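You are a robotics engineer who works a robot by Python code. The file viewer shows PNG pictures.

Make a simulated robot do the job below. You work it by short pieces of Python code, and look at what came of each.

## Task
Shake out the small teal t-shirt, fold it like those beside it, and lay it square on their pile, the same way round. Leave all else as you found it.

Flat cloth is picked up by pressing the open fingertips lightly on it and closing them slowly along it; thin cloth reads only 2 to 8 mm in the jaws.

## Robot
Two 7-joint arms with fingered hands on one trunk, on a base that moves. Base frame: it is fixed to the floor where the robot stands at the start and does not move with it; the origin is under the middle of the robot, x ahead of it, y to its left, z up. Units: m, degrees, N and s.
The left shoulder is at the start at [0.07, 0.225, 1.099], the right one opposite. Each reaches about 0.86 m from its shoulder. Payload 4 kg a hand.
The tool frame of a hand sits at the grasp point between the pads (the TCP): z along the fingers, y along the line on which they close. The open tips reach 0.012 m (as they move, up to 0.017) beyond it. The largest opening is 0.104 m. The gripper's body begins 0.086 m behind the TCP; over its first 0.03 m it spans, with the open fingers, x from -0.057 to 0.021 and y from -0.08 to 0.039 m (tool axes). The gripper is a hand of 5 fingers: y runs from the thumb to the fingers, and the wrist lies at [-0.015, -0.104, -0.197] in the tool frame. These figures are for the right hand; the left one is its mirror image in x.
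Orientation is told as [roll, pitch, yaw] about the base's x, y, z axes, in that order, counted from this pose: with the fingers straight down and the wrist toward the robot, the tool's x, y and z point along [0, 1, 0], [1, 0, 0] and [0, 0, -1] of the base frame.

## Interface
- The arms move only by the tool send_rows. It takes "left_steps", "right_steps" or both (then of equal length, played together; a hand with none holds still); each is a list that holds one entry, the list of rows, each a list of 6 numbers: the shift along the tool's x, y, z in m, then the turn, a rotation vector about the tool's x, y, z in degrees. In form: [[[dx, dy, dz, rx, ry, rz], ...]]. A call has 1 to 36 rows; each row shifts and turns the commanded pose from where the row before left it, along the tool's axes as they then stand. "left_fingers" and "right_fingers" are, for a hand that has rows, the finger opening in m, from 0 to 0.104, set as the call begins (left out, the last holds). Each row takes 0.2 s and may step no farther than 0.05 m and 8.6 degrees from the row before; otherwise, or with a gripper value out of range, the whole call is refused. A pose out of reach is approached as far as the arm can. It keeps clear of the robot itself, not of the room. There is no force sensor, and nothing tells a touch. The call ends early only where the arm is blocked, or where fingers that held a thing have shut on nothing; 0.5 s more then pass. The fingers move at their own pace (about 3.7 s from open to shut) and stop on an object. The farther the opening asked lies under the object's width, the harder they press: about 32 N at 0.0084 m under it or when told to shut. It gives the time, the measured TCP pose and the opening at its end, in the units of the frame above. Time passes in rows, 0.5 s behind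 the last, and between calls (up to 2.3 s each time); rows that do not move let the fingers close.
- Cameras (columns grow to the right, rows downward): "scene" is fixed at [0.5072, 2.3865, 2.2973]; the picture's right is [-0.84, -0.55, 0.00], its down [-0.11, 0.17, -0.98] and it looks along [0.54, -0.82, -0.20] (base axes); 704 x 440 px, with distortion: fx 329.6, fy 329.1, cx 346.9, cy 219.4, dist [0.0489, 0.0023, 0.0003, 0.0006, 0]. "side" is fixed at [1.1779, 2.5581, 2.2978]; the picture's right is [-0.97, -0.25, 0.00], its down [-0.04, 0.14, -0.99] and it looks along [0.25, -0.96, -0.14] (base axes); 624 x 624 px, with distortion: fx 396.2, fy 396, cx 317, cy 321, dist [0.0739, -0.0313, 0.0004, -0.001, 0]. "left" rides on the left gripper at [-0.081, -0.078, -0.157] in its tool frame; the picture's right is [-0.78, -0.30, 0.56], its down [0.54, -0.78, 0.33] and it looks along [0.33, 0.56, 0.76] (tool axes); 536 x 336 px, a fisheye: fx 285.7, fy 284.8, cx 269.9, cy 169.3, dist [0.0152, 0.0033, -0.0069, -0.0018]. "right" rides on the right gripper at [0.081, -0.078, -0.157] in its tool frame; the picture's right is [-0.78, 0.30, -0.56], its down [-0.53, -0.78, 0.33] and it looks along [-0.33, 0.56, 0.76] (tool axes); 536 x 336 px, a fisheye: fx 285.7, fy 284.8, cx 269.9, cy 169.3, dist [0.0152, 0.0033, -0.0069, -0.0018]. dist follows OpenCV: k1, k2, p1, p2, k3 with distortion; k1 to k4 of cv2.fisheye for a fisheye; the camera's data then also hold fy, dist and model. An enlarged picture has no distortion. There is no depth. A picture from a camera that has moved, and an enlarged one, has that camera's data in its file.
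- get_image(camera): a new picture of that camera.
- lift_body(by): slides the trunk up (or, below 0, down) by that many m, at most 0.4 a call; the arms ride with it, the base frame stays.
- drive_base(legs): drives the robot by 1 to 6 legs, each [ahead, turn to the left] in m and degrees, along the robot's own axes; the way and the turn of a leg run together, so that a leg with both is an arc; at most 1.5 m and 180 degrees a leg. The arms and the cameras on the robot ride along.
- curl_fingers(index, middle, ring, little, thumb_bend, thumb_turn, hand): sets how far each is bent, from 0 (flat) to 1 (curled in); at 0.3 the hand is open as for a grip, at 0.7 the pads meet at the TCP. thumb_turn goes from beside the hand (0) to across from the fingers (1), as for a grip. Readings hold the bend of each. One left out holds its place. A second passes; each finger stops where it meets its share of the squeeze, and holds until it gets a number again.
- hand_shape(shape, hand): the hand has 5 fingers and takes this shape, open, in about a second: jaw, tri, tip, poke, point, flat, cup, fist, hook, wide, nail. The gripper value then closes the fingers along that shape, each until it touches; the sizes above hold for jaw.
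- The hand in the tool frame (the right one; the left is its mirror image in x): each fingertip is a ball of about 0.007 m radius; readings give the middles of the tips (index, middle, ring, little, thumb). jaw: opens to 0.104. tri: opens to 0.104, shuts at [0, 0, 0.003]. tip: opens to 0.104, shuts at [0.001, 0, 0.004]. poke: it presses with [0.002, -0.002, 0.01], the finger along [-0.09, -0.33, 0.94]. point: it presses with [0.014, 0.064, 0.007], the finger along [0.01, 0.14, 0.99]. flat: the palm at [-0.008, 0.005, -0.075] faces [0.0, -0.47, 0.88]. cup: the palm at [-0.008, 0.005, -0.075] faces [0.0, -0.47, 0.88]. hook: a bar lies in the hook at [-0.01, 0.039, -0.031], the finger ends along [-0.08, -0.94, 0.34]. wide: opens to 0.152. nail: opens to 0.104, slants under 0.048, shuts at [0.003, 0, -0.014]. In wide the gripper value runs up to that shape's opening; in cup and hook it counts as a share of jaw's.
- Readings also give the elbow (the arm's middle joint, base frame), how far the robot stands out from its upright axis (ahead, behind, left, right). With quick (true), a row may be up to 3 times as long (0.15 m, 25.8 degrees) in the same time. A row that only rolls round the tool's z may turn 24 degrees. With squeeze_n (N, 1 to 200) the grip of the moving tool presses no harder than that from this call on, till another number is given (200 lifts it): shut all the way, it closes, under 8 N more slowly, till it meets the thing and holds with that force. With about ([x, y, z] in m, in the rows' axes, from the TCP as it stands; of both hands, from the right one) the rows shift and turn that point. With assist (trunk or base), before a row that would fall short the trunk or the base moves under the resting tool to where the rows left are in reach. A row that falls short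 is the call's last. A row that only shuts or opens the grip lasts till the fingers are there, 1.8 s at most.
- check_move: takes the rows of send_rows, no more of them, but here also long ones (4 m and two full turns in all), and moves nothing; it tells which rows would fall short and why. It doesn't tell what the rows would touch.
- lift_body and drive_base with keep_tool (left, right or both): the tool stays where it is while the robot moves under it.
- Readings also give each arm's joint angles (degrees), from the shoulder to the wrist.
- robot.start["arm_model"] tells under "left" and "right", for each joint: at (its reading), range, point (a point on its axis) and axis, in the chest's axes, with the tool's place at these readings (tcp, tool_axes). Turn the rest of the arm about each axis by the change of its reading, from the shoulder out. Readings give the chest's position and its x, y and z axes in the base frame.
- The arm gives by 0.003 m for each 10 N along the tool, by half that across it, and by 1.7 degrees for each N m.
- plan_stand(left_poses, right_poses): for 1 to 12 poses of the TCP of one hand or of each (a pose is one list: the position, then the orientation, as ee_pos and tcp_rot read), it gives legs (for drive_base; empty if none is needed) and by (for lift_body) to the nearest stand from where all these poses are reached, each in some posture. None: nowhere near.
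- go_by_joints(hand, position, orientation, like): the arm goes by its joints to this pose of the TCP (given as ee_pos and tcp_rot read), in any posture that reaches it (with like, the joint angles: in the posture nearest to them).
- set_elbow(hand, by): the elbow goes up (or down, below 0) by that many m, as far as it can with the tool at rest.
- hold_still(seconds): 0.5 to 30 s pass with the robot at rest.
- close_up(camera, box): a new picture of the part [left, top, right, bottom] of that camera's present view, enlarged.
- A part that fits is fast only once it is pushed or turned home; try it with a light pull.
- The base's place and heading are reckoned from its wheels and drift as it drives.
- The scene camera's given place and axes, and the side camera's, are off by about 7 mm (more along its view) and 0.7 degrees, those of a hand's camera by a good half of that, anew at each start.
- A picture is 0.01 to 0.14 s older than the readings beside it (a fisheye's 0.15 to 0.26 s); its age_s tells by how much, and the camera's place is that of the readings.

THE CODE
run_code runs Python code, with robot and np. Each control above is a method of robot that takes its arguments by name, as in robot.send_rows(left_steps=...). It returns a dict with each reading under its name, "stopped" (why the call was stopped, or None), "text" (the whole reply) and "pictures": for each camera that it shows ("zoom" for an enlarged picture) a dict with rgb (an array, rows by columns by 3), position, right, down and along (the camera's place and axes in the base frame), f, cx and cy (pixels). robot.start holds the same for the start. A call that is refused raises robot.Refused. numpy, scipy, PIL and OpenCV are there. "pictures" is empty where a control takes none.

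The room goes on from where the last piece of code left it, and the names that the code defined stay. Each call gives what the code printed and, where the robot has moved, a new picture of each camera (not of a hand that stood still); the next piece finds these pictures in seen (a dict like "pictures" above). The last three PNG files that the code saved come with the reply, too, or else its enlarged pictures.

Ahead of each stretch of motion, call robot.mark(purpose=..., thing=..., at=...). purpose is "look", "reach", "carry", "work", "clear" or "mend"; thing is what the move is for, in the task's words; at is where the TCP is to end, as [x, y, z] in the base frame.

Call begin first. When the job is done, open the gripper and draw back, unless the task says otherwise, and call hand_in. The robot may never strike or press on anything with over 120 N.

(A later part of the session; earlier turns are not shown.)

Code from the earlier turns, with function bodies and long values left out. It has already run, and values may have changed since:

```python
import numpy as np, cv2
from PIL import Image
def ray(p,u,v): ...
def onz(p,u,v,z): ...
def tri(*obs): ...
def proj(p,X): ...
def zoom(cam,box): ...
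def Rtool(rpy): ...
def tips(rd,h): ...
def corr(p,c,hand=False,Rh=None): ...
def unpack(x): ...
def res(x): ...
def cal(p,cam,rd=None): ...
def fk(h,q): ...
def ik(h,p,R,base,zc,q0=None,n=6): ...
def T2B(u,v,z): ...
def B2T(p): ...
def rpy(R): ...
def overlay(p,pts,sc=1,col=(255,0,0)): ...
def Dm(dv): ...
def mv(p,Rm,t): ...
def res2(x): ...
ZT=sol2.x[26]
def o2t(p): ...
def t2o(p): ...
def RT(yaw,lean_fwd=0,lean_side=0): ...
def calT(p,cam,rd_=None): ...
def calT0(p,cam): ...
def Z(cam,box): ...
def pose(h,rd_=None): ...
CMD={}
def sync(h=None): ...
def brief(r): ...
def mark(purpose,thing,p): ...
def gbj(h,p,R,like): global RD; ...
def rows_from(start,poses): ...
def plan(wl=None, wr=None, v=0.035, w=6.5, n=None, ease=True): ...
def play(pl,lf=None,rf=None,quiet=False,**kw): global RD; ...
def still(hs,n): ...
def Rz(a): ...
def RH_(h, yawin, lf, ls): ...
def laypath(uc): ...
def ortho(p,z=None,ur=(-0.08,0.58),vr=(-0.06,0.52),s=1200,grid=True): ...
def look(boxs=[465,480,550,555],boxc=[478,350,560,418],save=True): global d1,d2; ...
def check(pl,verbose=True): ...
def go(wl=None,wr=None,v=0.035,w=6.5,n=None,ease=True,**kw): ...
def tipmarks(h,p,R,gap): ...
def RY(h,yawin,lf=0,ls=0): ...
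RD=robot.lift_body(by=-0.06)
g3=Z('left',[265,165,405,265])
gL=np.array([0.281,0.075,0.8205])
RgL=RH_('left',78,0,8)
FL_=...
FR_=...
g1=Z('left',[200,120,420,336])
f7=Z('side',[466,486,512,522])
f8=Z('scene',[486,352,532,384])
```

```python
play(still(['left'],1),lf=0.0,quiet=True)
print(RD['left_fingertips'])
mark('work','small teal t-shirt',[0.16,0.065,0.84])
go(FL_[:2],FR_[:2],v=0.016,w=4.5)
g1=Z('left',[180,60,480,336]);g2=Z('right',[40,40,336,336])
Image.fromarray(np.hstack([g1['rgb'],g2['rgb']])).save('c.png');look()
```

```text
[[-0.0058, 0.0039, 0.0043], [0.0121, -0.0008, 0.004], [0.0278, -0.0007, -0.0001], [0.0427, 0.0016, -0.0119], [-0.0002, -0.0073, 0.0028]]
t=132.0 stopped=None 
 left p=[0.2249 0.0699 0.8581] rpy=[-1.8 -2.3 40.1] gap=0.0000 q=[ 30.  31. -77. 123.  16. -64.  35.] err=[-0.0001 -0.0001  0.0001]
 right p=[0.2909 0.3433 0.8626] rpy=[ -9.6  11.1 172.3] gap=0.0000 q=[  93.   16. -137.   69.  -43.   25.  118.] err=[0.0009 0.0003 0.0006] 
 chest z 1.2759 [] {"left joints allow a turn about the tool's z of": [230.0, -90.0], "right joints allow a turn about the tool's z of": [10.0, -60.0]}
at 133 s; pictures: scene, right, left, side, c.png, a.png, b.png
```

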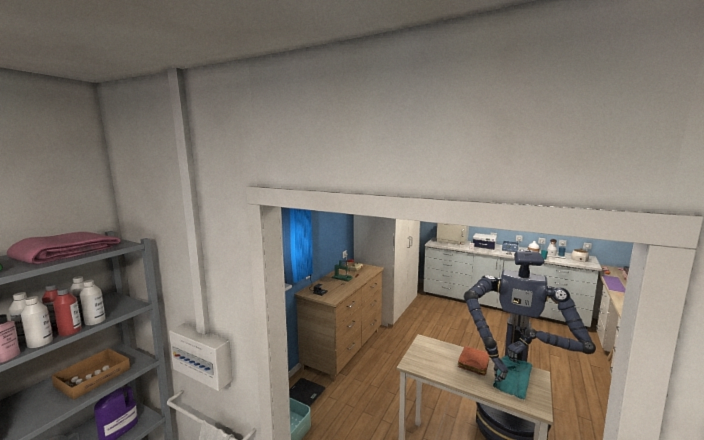

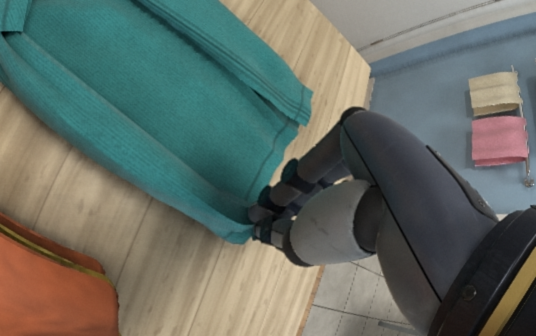

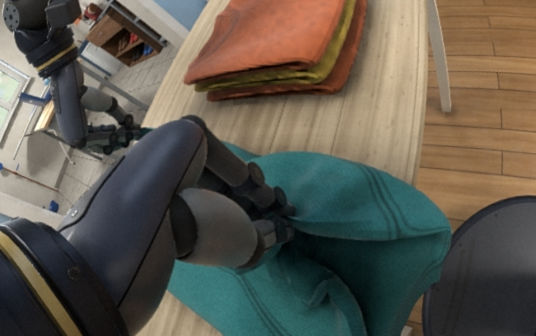

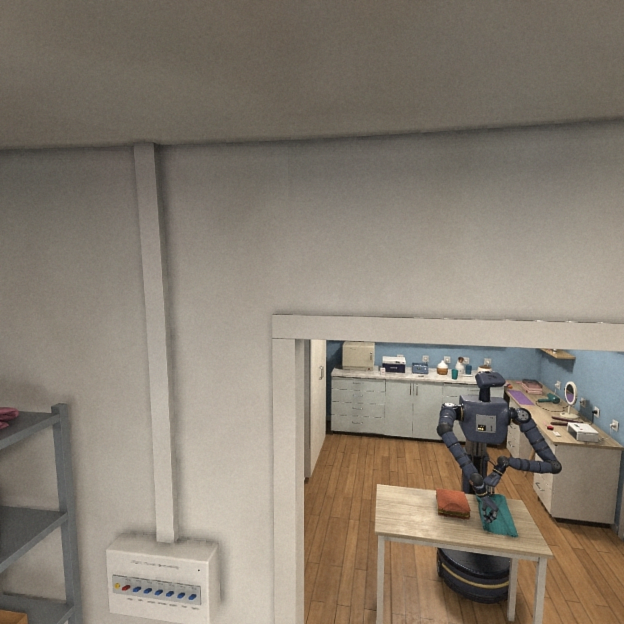

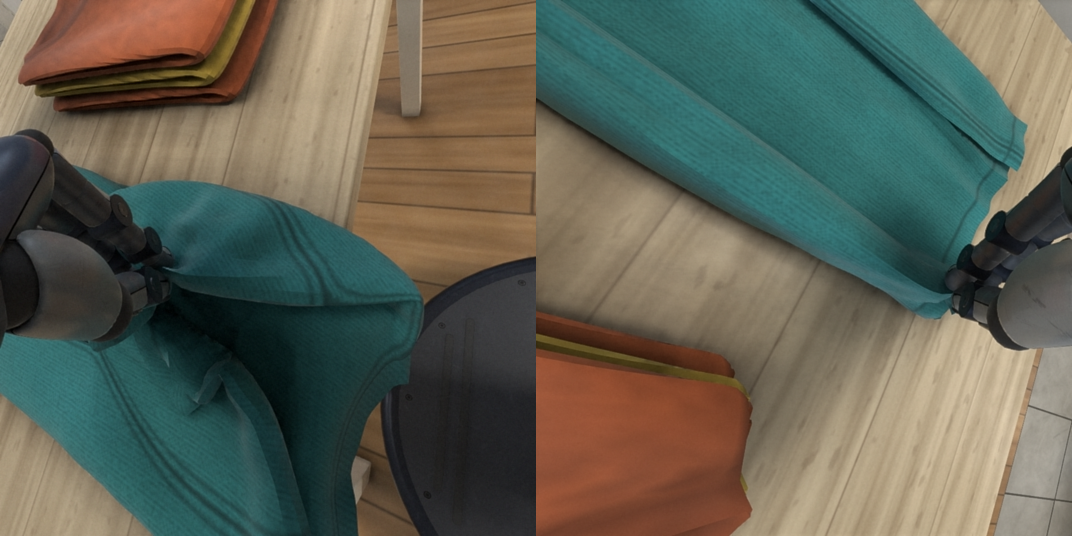

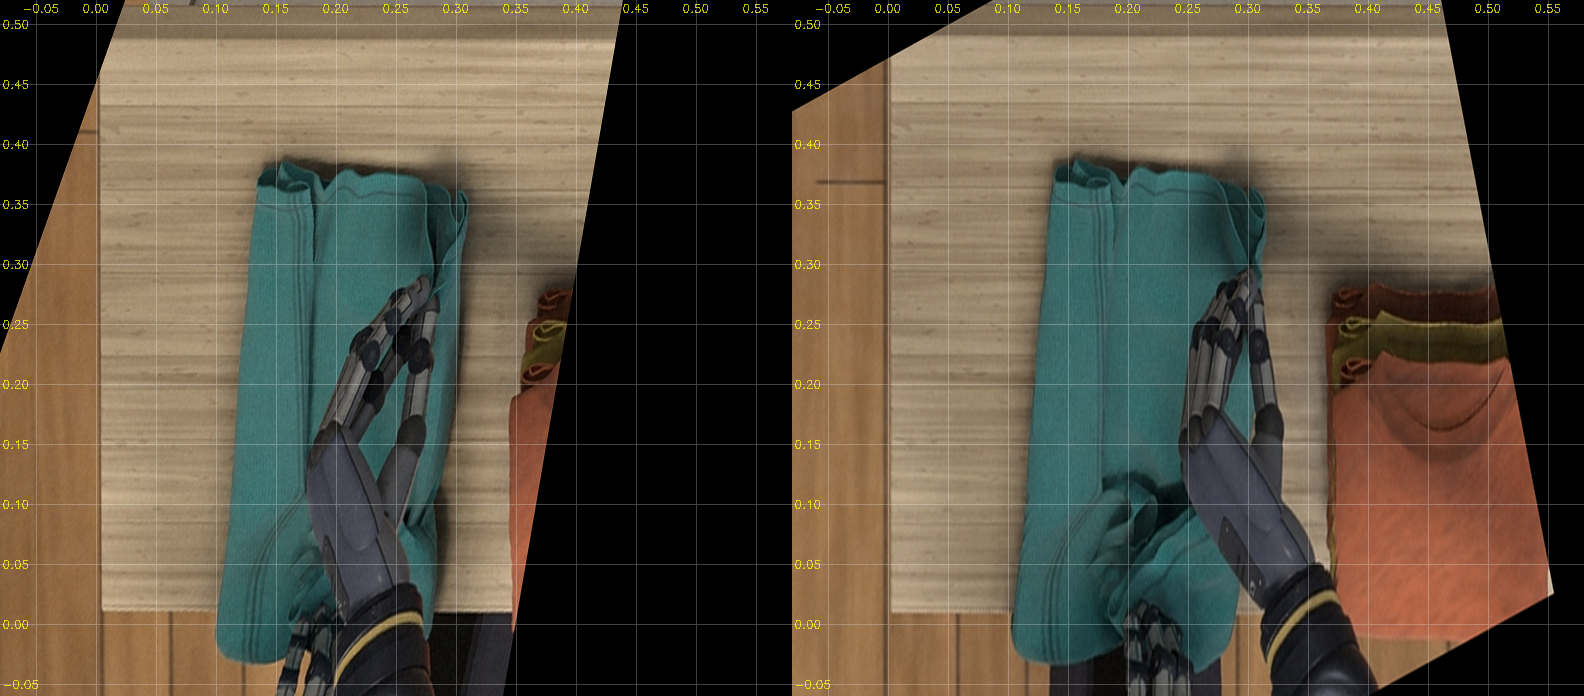

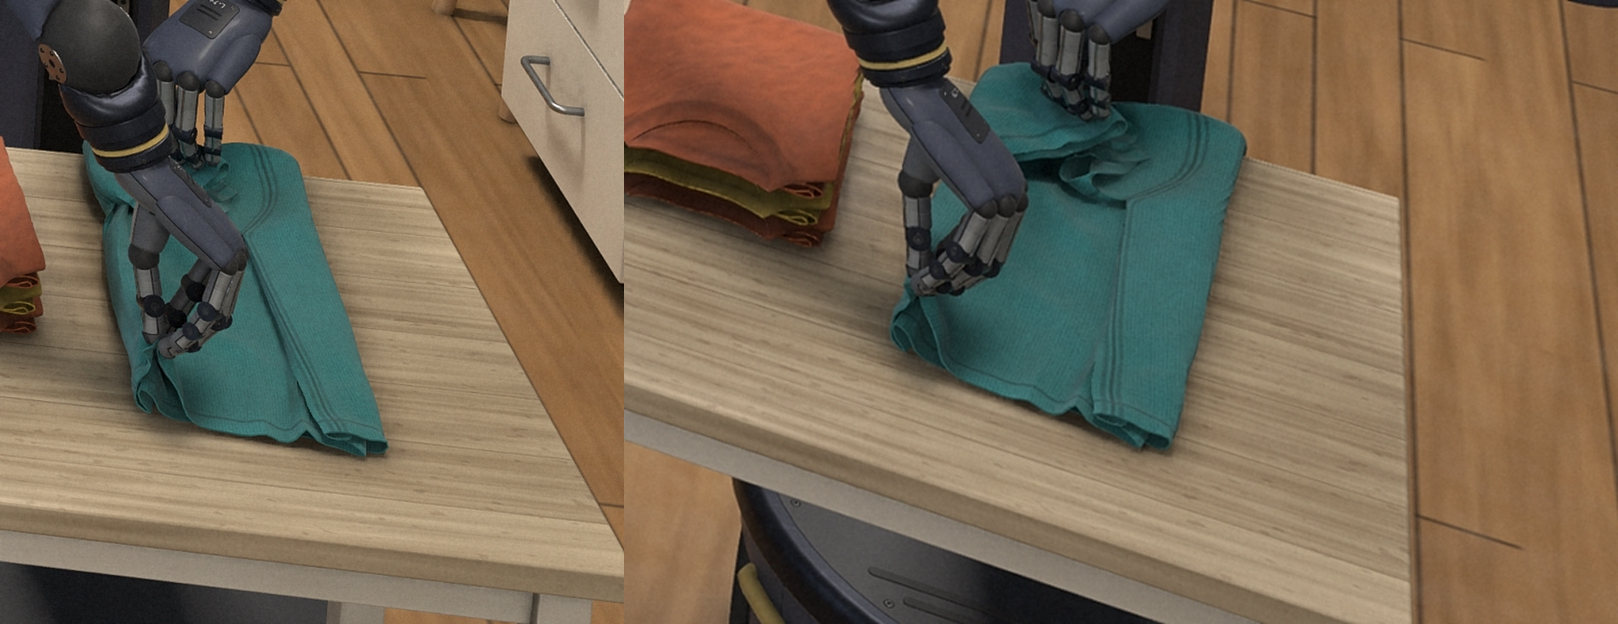

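```python
go([([0.205,0.068,0.85],RH_('left',40,0,2)),([0.195,0.067,0.838],RH_('left',35,0,0))],
   [([0.265,0.346,0.853],RH_('right',84,8,-24)),([0.245,0.348,0.833],RH_('right',84,8,-32))],v=0.013,w=4.5)
g1=Z('left',[180,60,480,336]);g2=Z('right',[40,40,336,336])
Image.fromarray(np.hstack([g1['rgb'],g2['rgb']])).save('c.png');look()
```

```text
t=135.0 stopped=None 
 left p=[0.1952 0.0669 0.8385] rpy=[-0.2 -0.2 54.9] gap=0.0000 q=[ 23.  31. -75. 124.   4. -71.  46.] err=[ 0.0002 -0.0001  0.0005]
 right p=[0.2451 0.3472 0.833 ] rpy=[-12.9  30.9 168.3] gap=0.0000 q=[  87.   -3. -141.   53.  -64.   38.  146.] err=[ 0.0001 -0.0008  0.    ] 
 chest z 1.278 [] {"left joints allow a turn about the tool's z of": [250.0, -80.0], "right joints allow a turn about the tool's z of": [10.0, -20.0]}
at 135 s; pictures: scene, right, left, side, c.png, a.png, b.png
```

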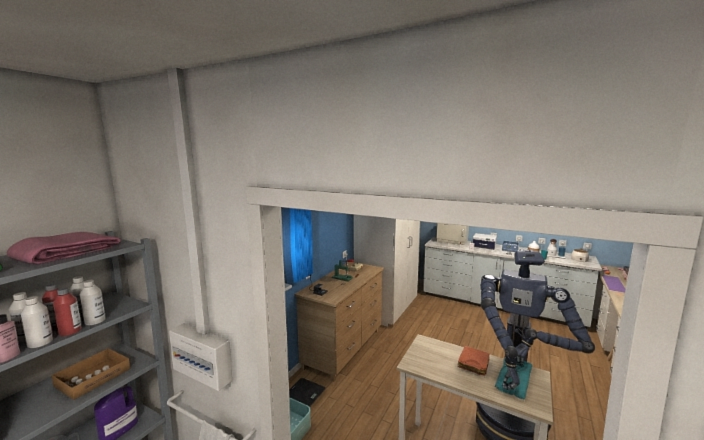

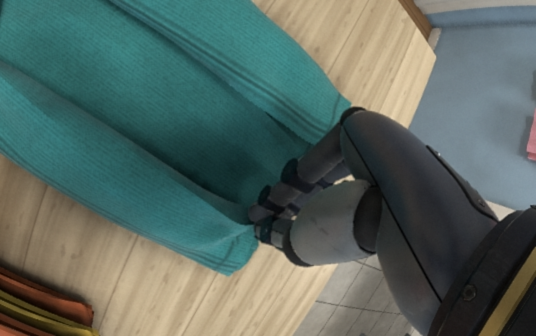

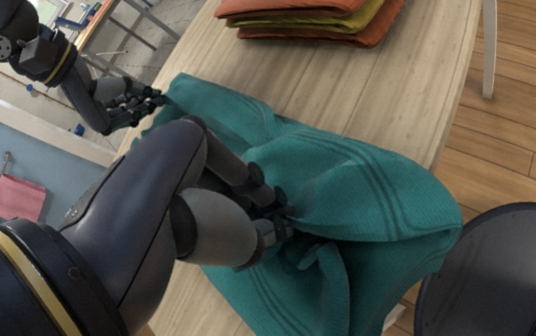

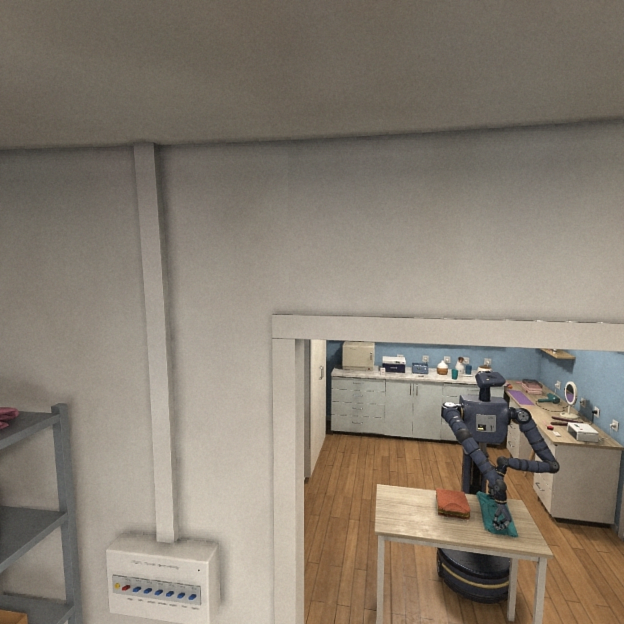

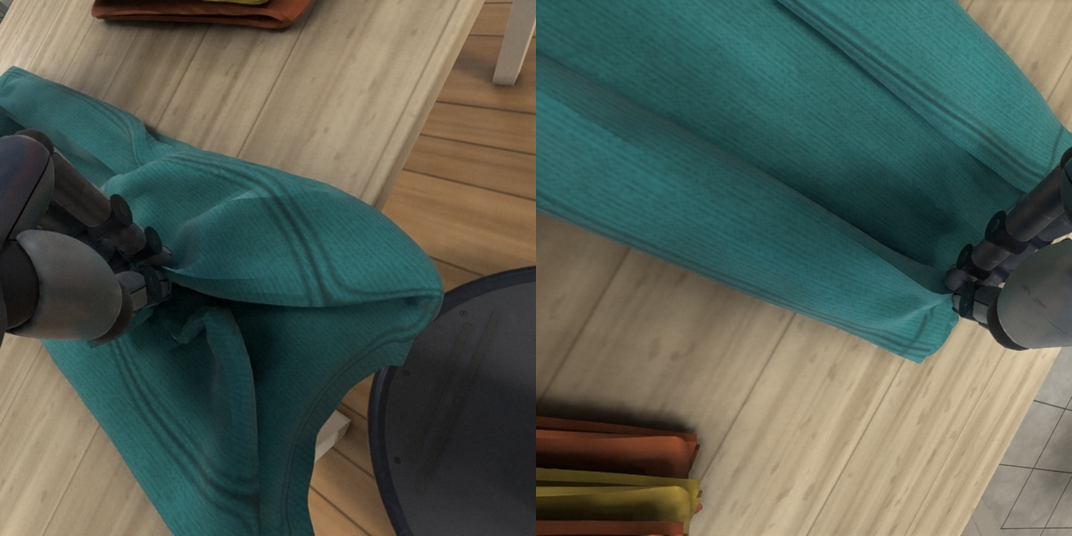

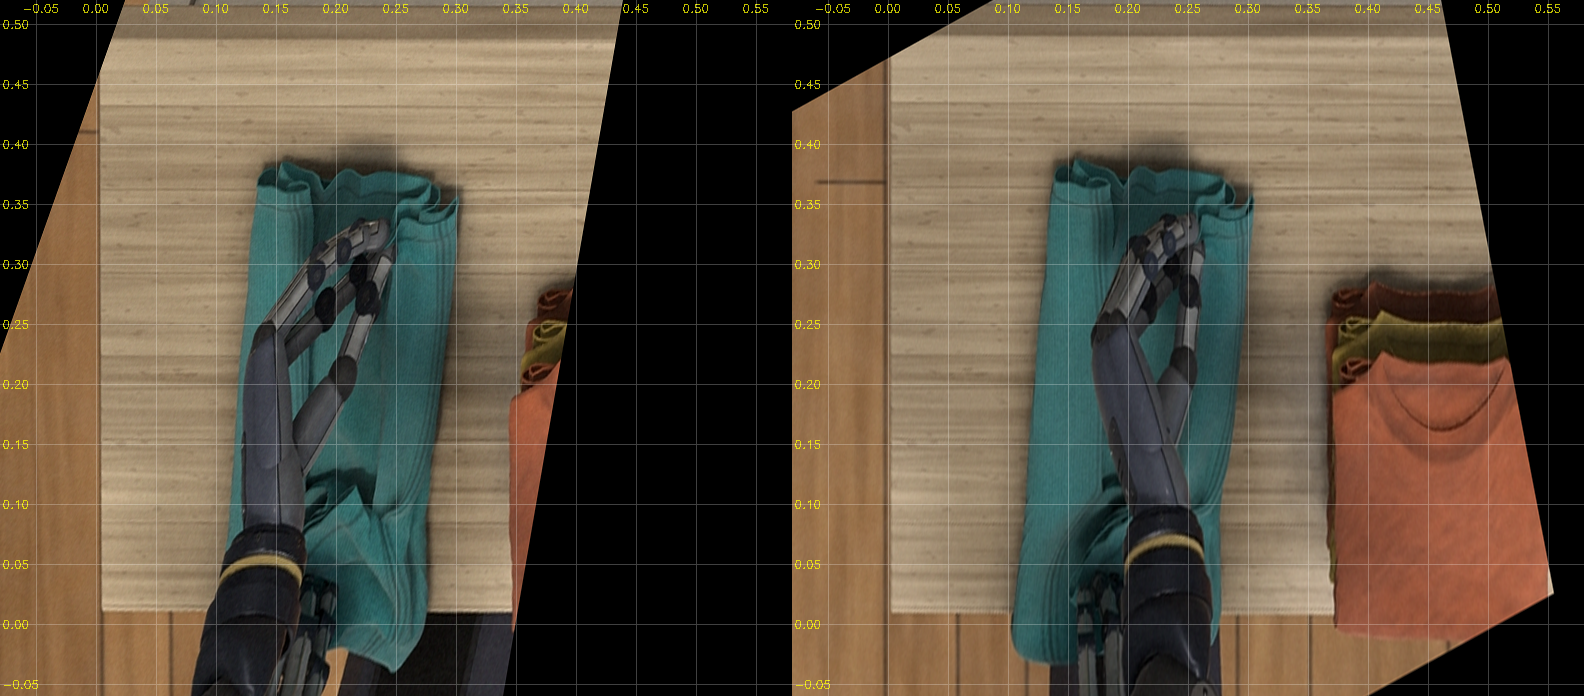

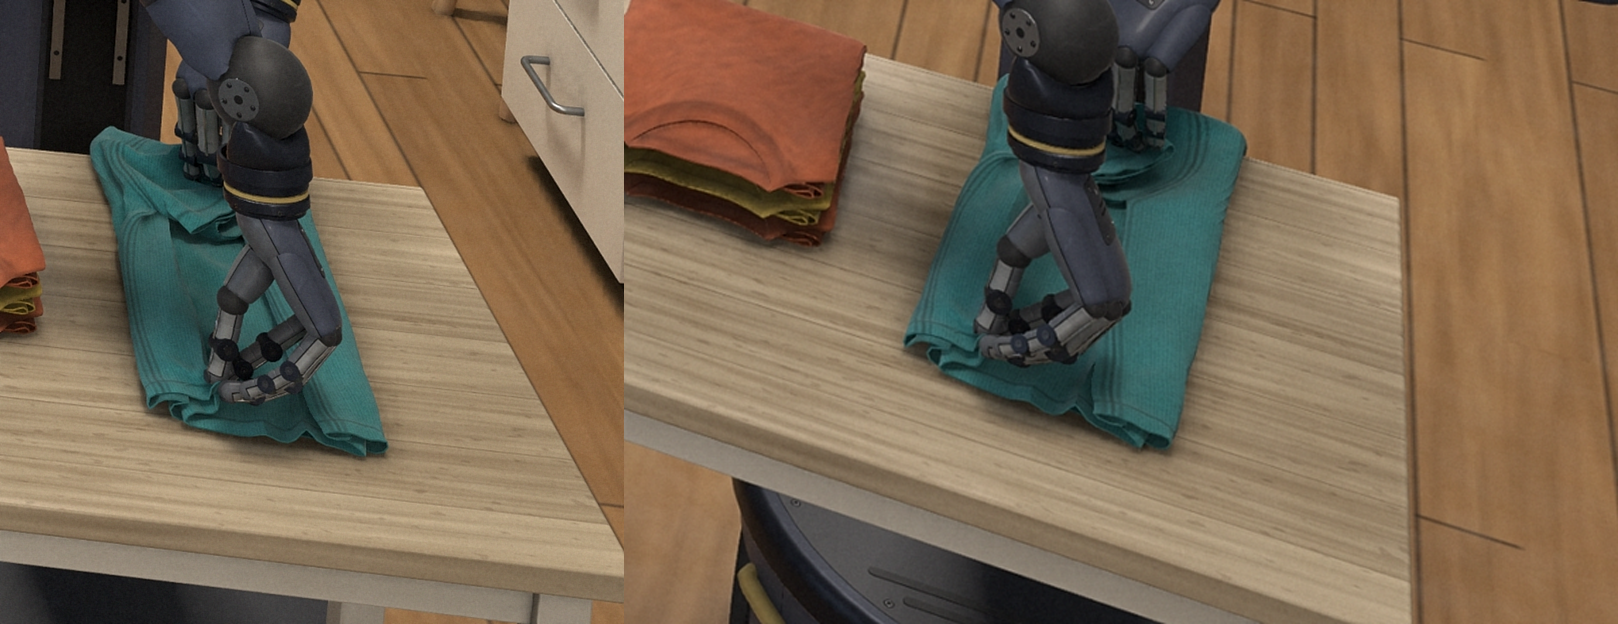

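```python
go([([0.20,0.067,0.832],RH_('left',35,0,0))],[([0.253,0.347,0.825],RH_('right',84,8,-32))],v=0.006,quiet=True)
mark('clear','small teal t-shirt',[0.2,0.07,0.89])
play(still(['left','right'],1),lf=0.022,rf=0.018,quiet=True)
WL=[([0.197,0.062,0.852],RH_('left',35,0,0)),([0.18,0.10,0.895],RH_('left',30,-2,4)),([0.15,0.25,0.915],RH_('left',20,-5,10))]
WR=[([0.238,0.347,0.842],RH_('right',84,8,-28)),([0.245,0.35,0.885],RH_('right',72,5,-12)),([0.29,0.345,0.915],RH_('right',35,-3,8))]
check(plan(WL,WR,v=0.03))
go(WL[:1],WR[:1],v=0.012,quiet=True)
look()
```

```text
check 12 every row is in reach
at 142 s; pictures: scene, right, left, side, a.png, b.png
```

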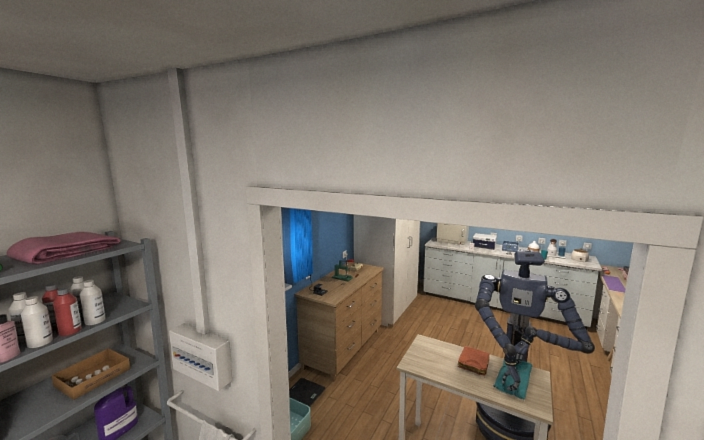

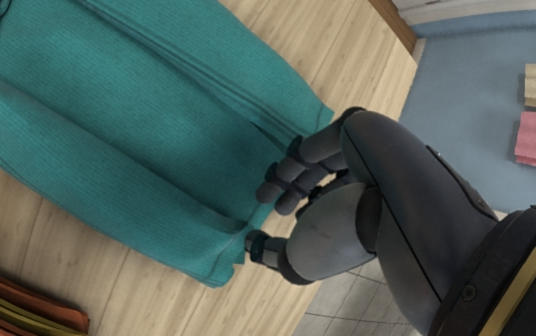

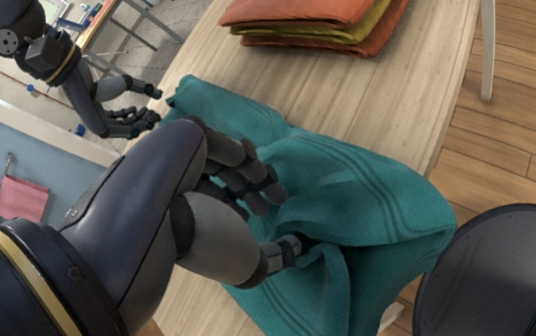

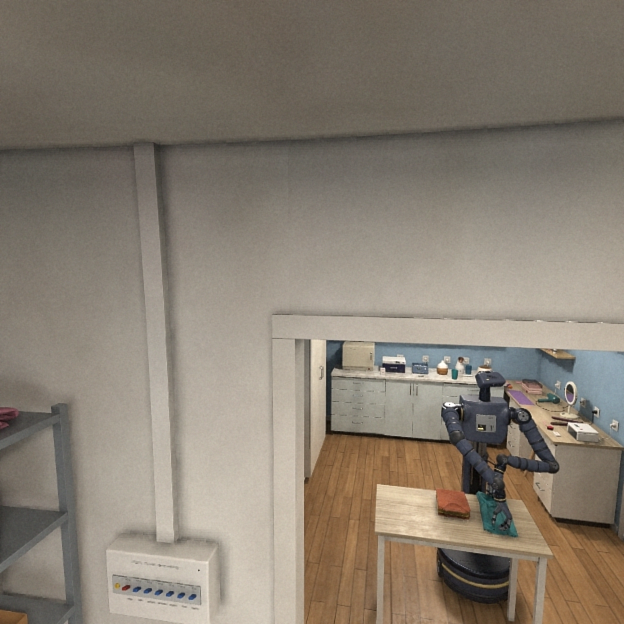

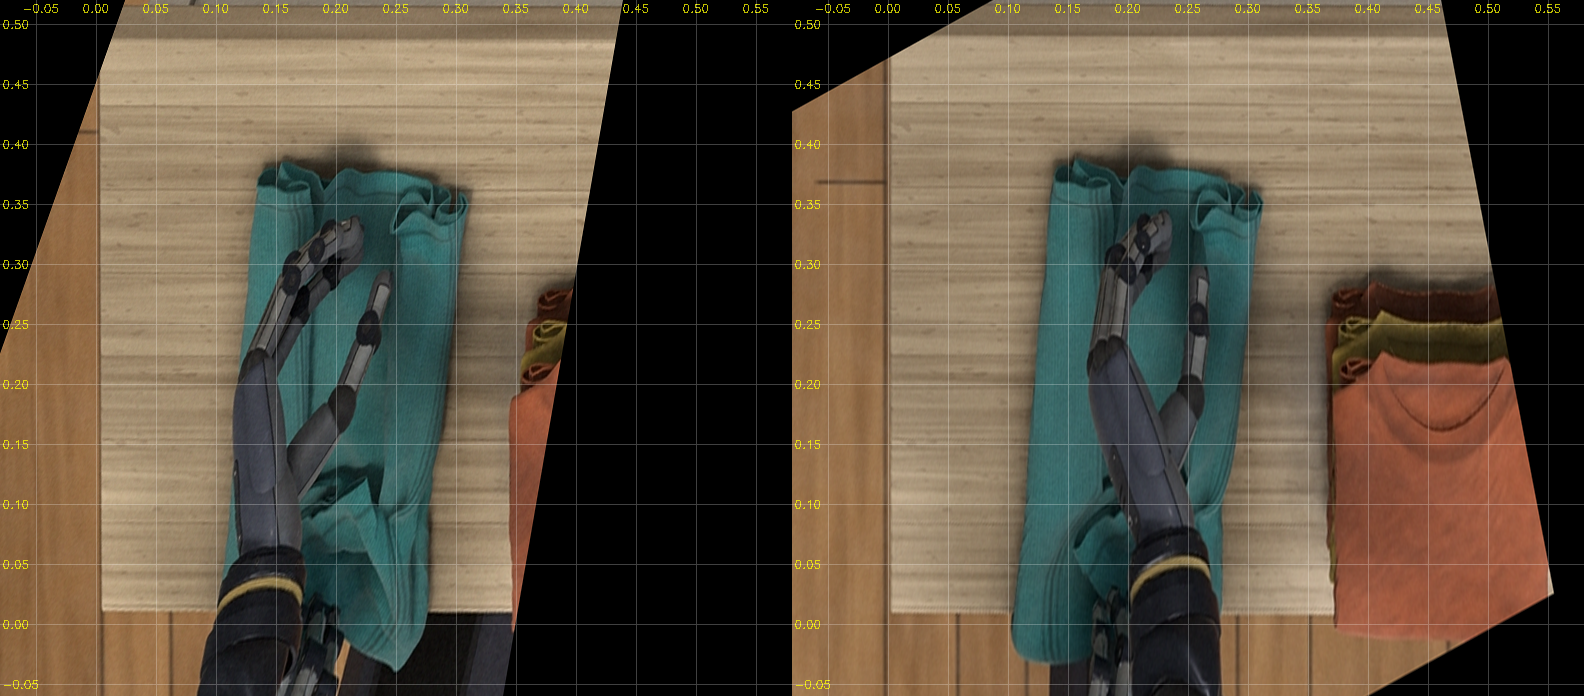

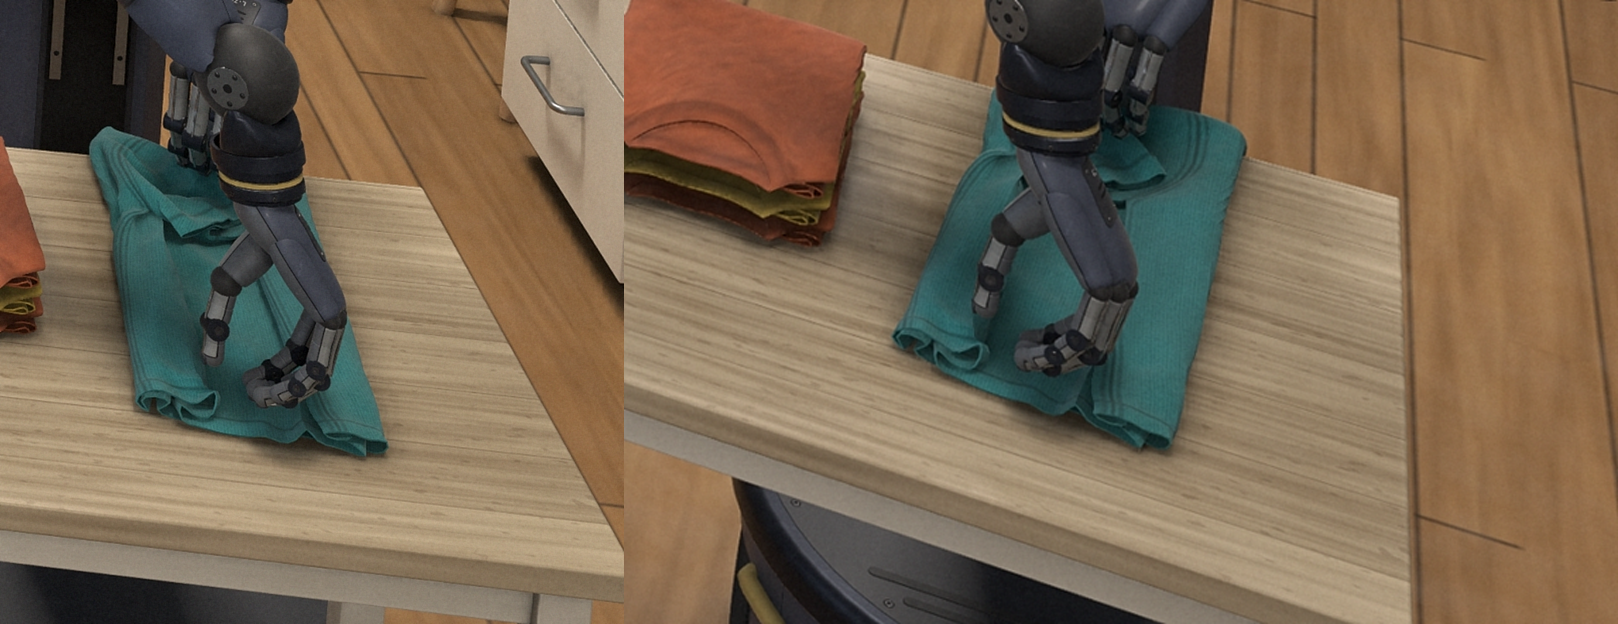

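```python
mark('reach','small teal t-shirt',[0.16,0.36,0.814])
WL=[([0.185,0.09,0.89],RH_('left',32,-2,3)),([0.15,0.22,0.905],RH_('left',25,-5,8)),([0.15,0.345,0.885],RH_('left',20,-6,10))]
WR=[([0.245,0.35,0.885],RH_('right',70,5,-12)),([0.285,0.345,0.90],RH_('right',40,-2,6)),([0.29,0.34,0.885],RH_('right',12,-6,10))]
go(WL,WR,v=0.035,lf=0.045,rf=0.045)
g1=Z('left',[200,100,480,336]);g2=Z('right',[56,100,336,336])
Image.fromarray(np.hstack([g1['rgb'],g2['rgb']])).save('c.png');look()
```

```text
check 15 right hand would fall short: row 14 (row 14: joint 5, 7 at its end (1 is at the shoulder); short by 0.004 m and 6.0 degrees; another posture of the arm reaches the last pose; with assist the robot looks for a place from which the rows are in reach)
Traceback (most recent call last):
  File "code68", line 5, in <module>
    go(WL,WR,v=0.035,lf=0.045,rf=0.045)
    ~~^^^^^^^^^^^^^^^^^^^^^^^^^^^^^^^^^
  File "code42", line 11, in go
    if not check(pl,False): raise RuntimeError('not in reach; nothing moved')
                            ^^^^^^^^^^^^^^^^^^^^^^^^^^^^^^^^^^^^^^^^^^^^^^^^^
RuntimeError: not in reach; nothing moved
at 142 s; pictures: scene, side
```

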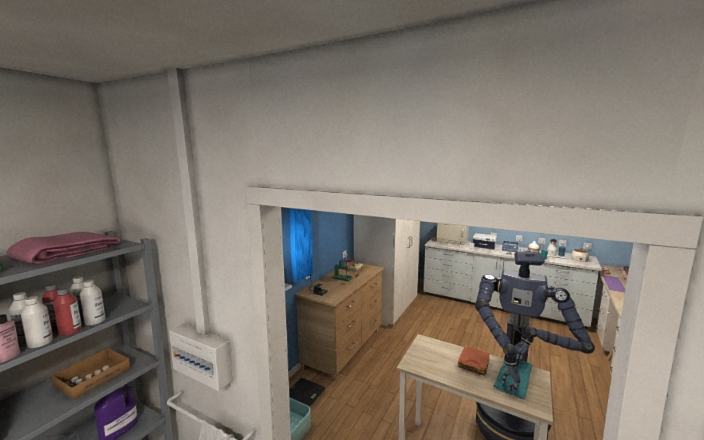

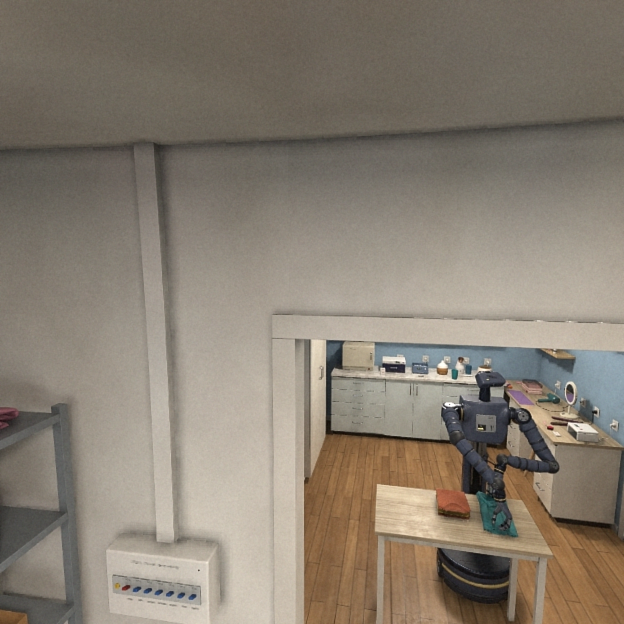

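```python
go([([0.165,0.10,0.905],RH_('left',32,-2,3))],[([0.265,0.345,0.925],RH_('right',72,5,-6))],v=0.035,lf=0.045,rf=0.045,quiet=True)
gbj('right',[0.29,0.345,0.915],RH_('right',12,-6,10),[50,20,-65,80,35,-65,45])
go(wl=[([0.145,0.23,0.915],RH_('left',25,-5,8)),([0.15,0.35,0.90],RH_('left',20,-6,10))],v=0.04)
g1=Z('left',[200,100,480,336]);g2=Z('right',[56,100,336,336])
Image.fromarray(np.hstack([g1['rgb'],g2['rgb']])).save('c.png');look()
```

```text
t=146.8 stopped=None 
 left p=[0.1643 0.1001 0.9056] rpy=[-3.4  0.2 57.9] gap=0.0450 q=[ 29.  36. -66. 131.  19. -76.  46.] err=[-0.0007  0.0001  0.0006]
 right p=[0.2898 0.345  0.915 ] rpy=[ 10.8   3.8 101.8] gap=0.0449 q=[ 49.  30. -58.  88.  42. -64.  41.] err=[-0.0002  0.      0.    ] 
 chest z 1.2773 [] {}
t=148.9 stopped=None 
 left p=[0.1495 0.3499 0.9011] rpy=[-11.3   2.2  70.3] gap=0.0450 q=[ 48.  22. -56.  81.  43. -60.  29.] err=[-0.0005 -0.0001  0.0011]
 right p=[0.2895 0.3451 0.9151] rpy=[ 10.7   3.8 101.8] gap=0.0449 q=[ 49.  30. -58.  88.  42. -63.  41.] err=[-0.0005  0.0001  0.0001] 
 chest z 1.2779 [] {"left joints allow a turn about the tool's z of": [80.0, -110.0]}
at 149 s; pictures: scene, right, left, side, c.png, a.png, b.png
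```

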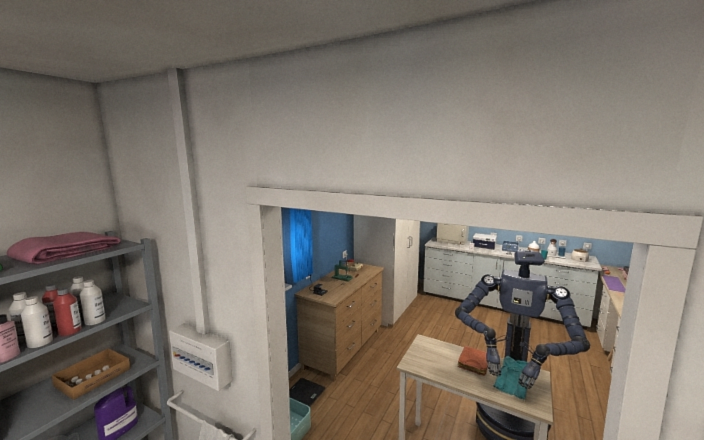

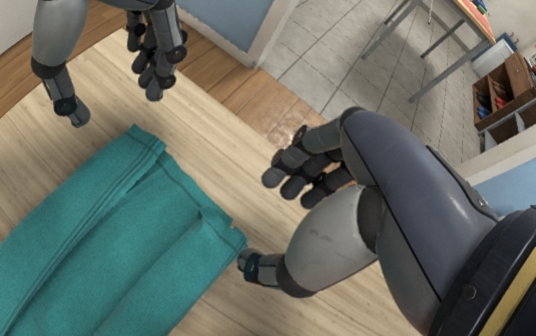

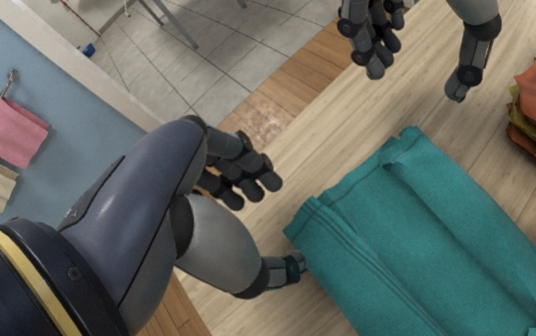

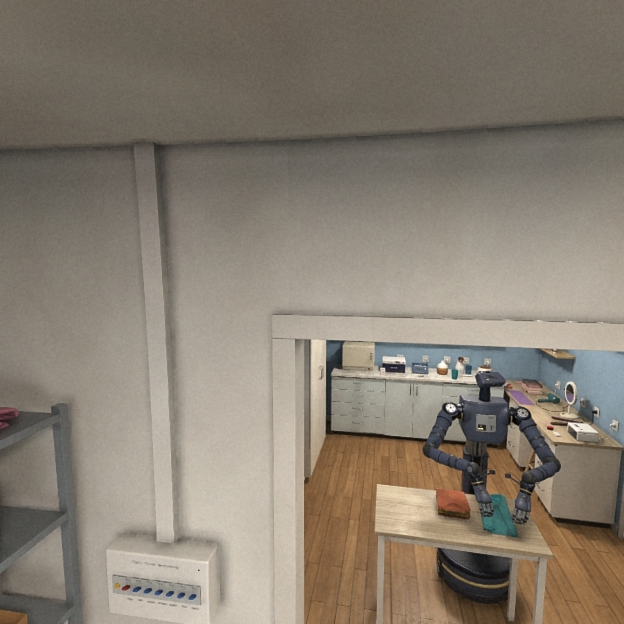

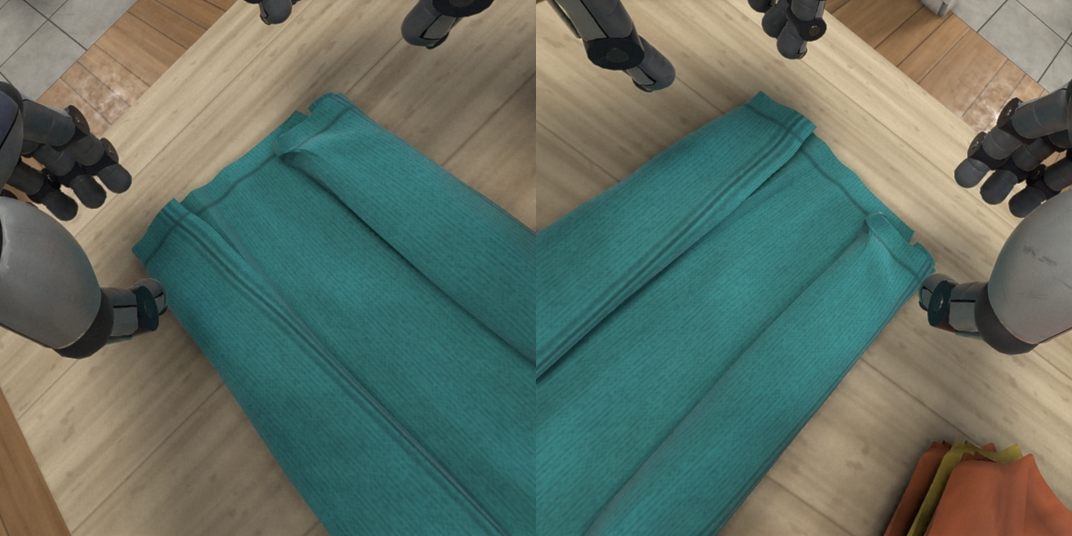

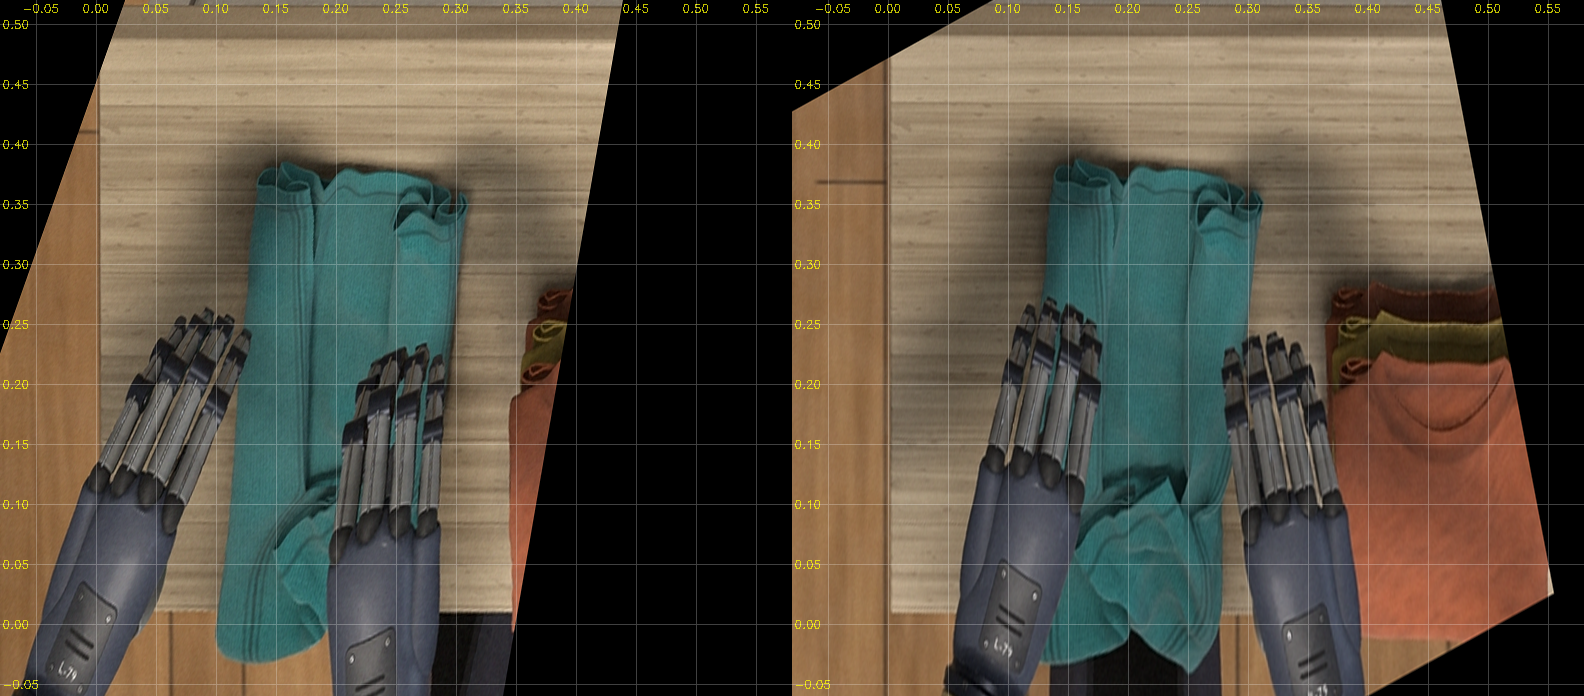

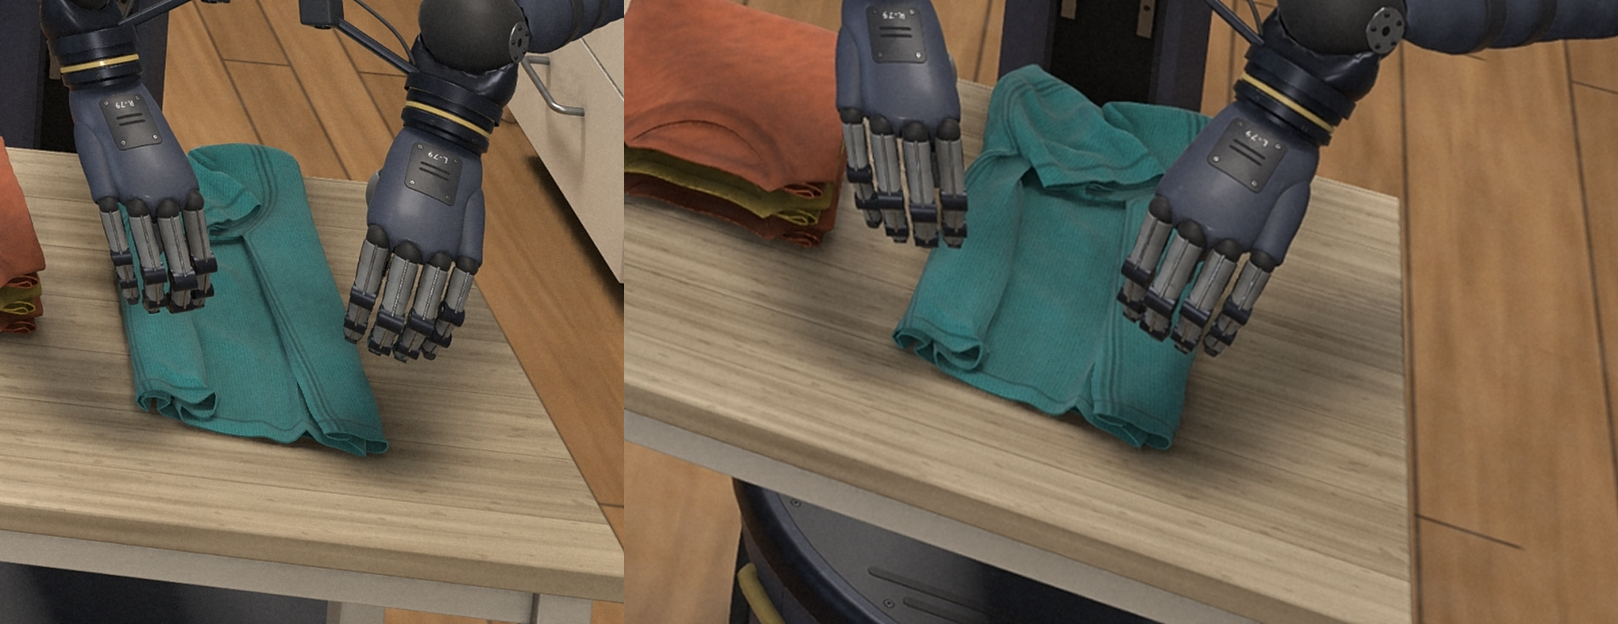

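```python
for n,a,b in [('Lc',(133,249),(225,91)),('Ltip',(177,199),(280,127)),('Rc',(334,92),(399,262)),('Rtip',(281,147),(333,222)),('Rbase',(300,111),(377,232))]:
    print(n,tri((g1,*a),(g2,*b)))
Image.fromarray(np.hstack([ortho(g1,z=0.812,ur=(0.08,0.38),vr=(0.15,0.45),s=1800),ortho(g2,z=0.812,ur=(0.08,0.38),vr=(0.15,0.45),s=1800)])).save('a.png')
gL=np.array([0.163,0.375,0.8135]);gR=np.array([0.280,0.360,0.8135])
RgL=RH_('left',15,-8,9);RgR=RH_('right',4,-8,9)
def halfpath(gL,gR,eL,eR):
    WL=[];WR=[]
    for s,z,lf in [(0.06,0.865,-3),(0.25,0.925,5),(0.5,0.945,15),(0.75,0.915,28),(0.92,0.872,40),(1,0.845,48)]:
        a=gL+(np.array(eL)-gL)*s;b=gR+(np.array(eR)-gR)*s;a[2]=b[2]=z
        WL.append((a,RH_('left',15,lf,10)));WR.append((b,RH_('right',4,lf,12)))
    return WL,WR
HL,HR=halfpath(gL,gR,[0.128,0.003,0],[0.245,-0.008,0])
check(plan([(gL,RgL)]+HL,[(gR,RgR)]+HR))
```

```text
Lc (array([0.1372, 0.3812, 0.8071]), [0.0017328766502681173, 0.001732876650268061])
Ltip (array([0.1841, 0.382 , 0.8138]), [0.002044039235786184, 0.0020440392357864764])
Rc (array([0.3098, 0.3585, 0.8093]), [0.001647122984925473, 0.0016471229849255456])
Rtip (array([0.2554, 0.3524, 0.8171]), [0.00045016352296723615, 0.00045016352296714133])
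Rbase (array([0.284 , 0.3641, 0.8145]), [0.00187180748039545, 0.0018718074803951742])
check 18 every row is in reach
at 149 s; pictures: scene, side, a.png
```

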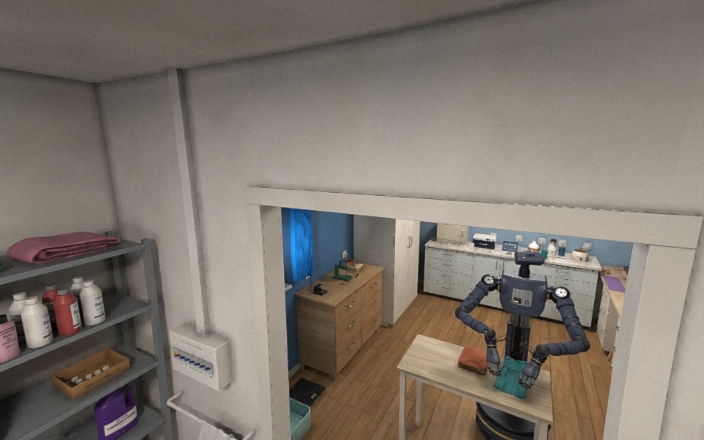

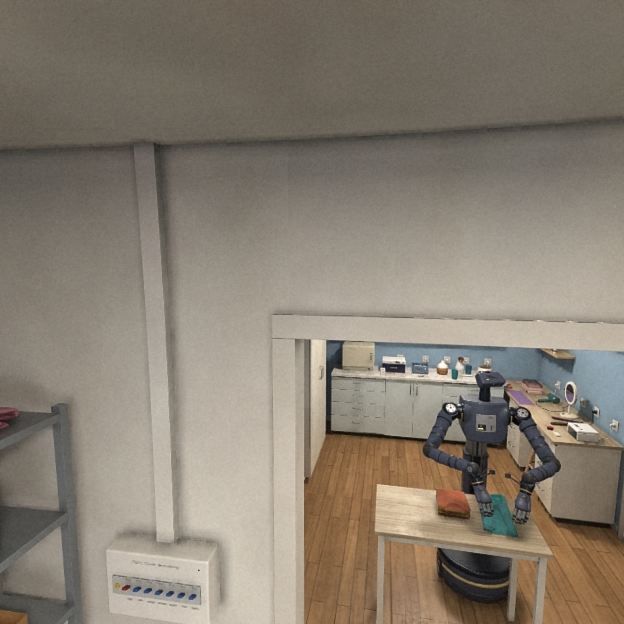

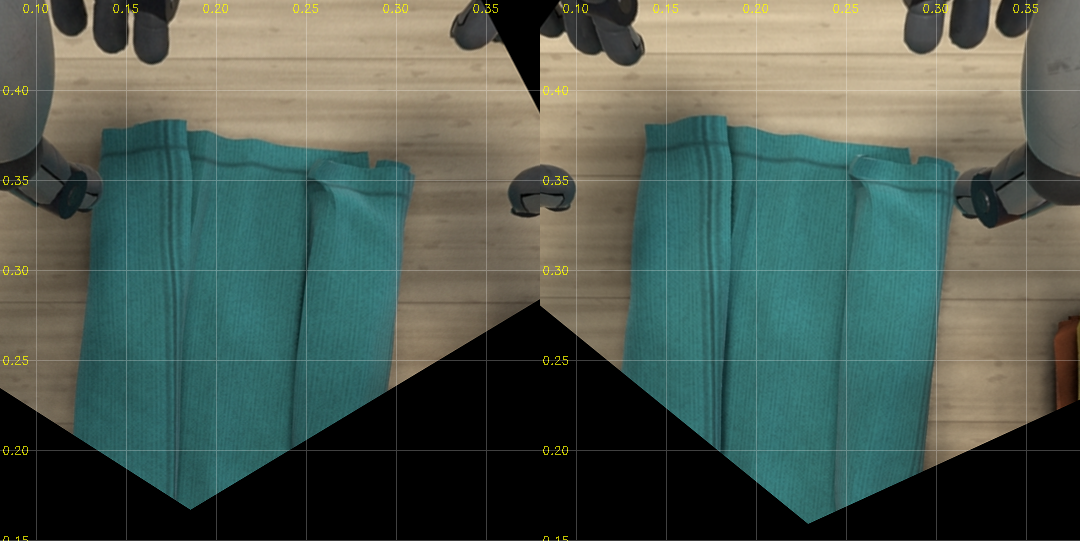

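```python
gL=np.array([0.165,0.376,0.812]);gR=np.array([0.277,0.357,0.812])
go([(gL+[0,0,0.03],RgL),(gL,RgL)],[(gR+[0,0,0.03],RgR),(gR,RgR)],v=0.018,lf=0.04,rf=0.04)
g1=Z('left',[200,120,420,336]);g2=Z('right',[116,120,336,336]);I0=np.hstack([g1['rgb'],g2['rgb']])
play(still(['left','right'],2),lf=0.0,rf=0.0)
print(RD['left_fingertips'],RD['right_fingertips'])
g1=Z('left',[200,120,420,336]);g2=Z('right',[116,120,336,336])
Image.fromarray(np.vstack([I0,np.hstack([g1['rgb'],g2['rgb']])])).save('c.png')
f5=Z('side',[478,512,522,542]);f6=Z('scene',[490,374,532,400]);Image.fromarray(np.hstack([f5['rgb'][90:532],f6['rgb']])).save('b.png')
```

```text
t=150.8 stopped=None 
 left p=[0.1651 0.3759 0.816 ] rpy=[-10.8   5.1  75. ] gap=0.0402 q=[ 48.  12. -58.  58.  41. -50.  27.] err=[ 0.0001 -0.0001  0.004 ]
 right p=[0.277  0.3577 0.8164] rpy=[ 9.6  7.1 93.8] gap=0.0410 q=[ 45.  20. -60.  70.  34. -56.  46.] err=[0.     0.0007 0.0044] 
 chest z 1.2783 [] {"left joints allow a turn about the tool's z of": [50.0, -70.0], "right joints allow a turn about the tool's z of": [80.0, -70.0]}
t=153.8 stopped=None 
 left p=[0.1651 0.3758 0.8156] rpy=[-10.9   5.3  75. ] gap=0.0000 q=[ 48.  12. -58.  58.  41. -50.  27.] err=[ 0.0001 -0.0002  0.0036]
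 right p=[0.2774 0.3564 0.8144] rpy=[ 9.7  7.4 93.8] gap=0.0000 q=[ 45.  20. -60.  70.  34. -56.  46.] err=[ 0.0004 -0.0006  0.0024] 
 chest z 1.2781 [] {"left joints allow a turn about the tool's z of": [50.0, -70.0], "right joints allow a turn about the tool's z of": [80.0, -70.0]}
[[-0.0065, 0.0035, 0.0047], [0.0061, 0.0042, 0.0043], [0.0281, 0.0001, 0.0002], [0.0427, 0.0012, -0.0123], [-0.0012, -0.011, 0.0034]] [[0.0065, 0.0041, 0.0052], [-0.008, 0.0045, 0.0042], [-0.0279, -0.0009, -0.0003], [-0.043, 0.0014, -0.0122], [0.0009, -0.0091, 0.0041]]
at 154 s; pictures: scene, right, left, side, c.png, b.png
```

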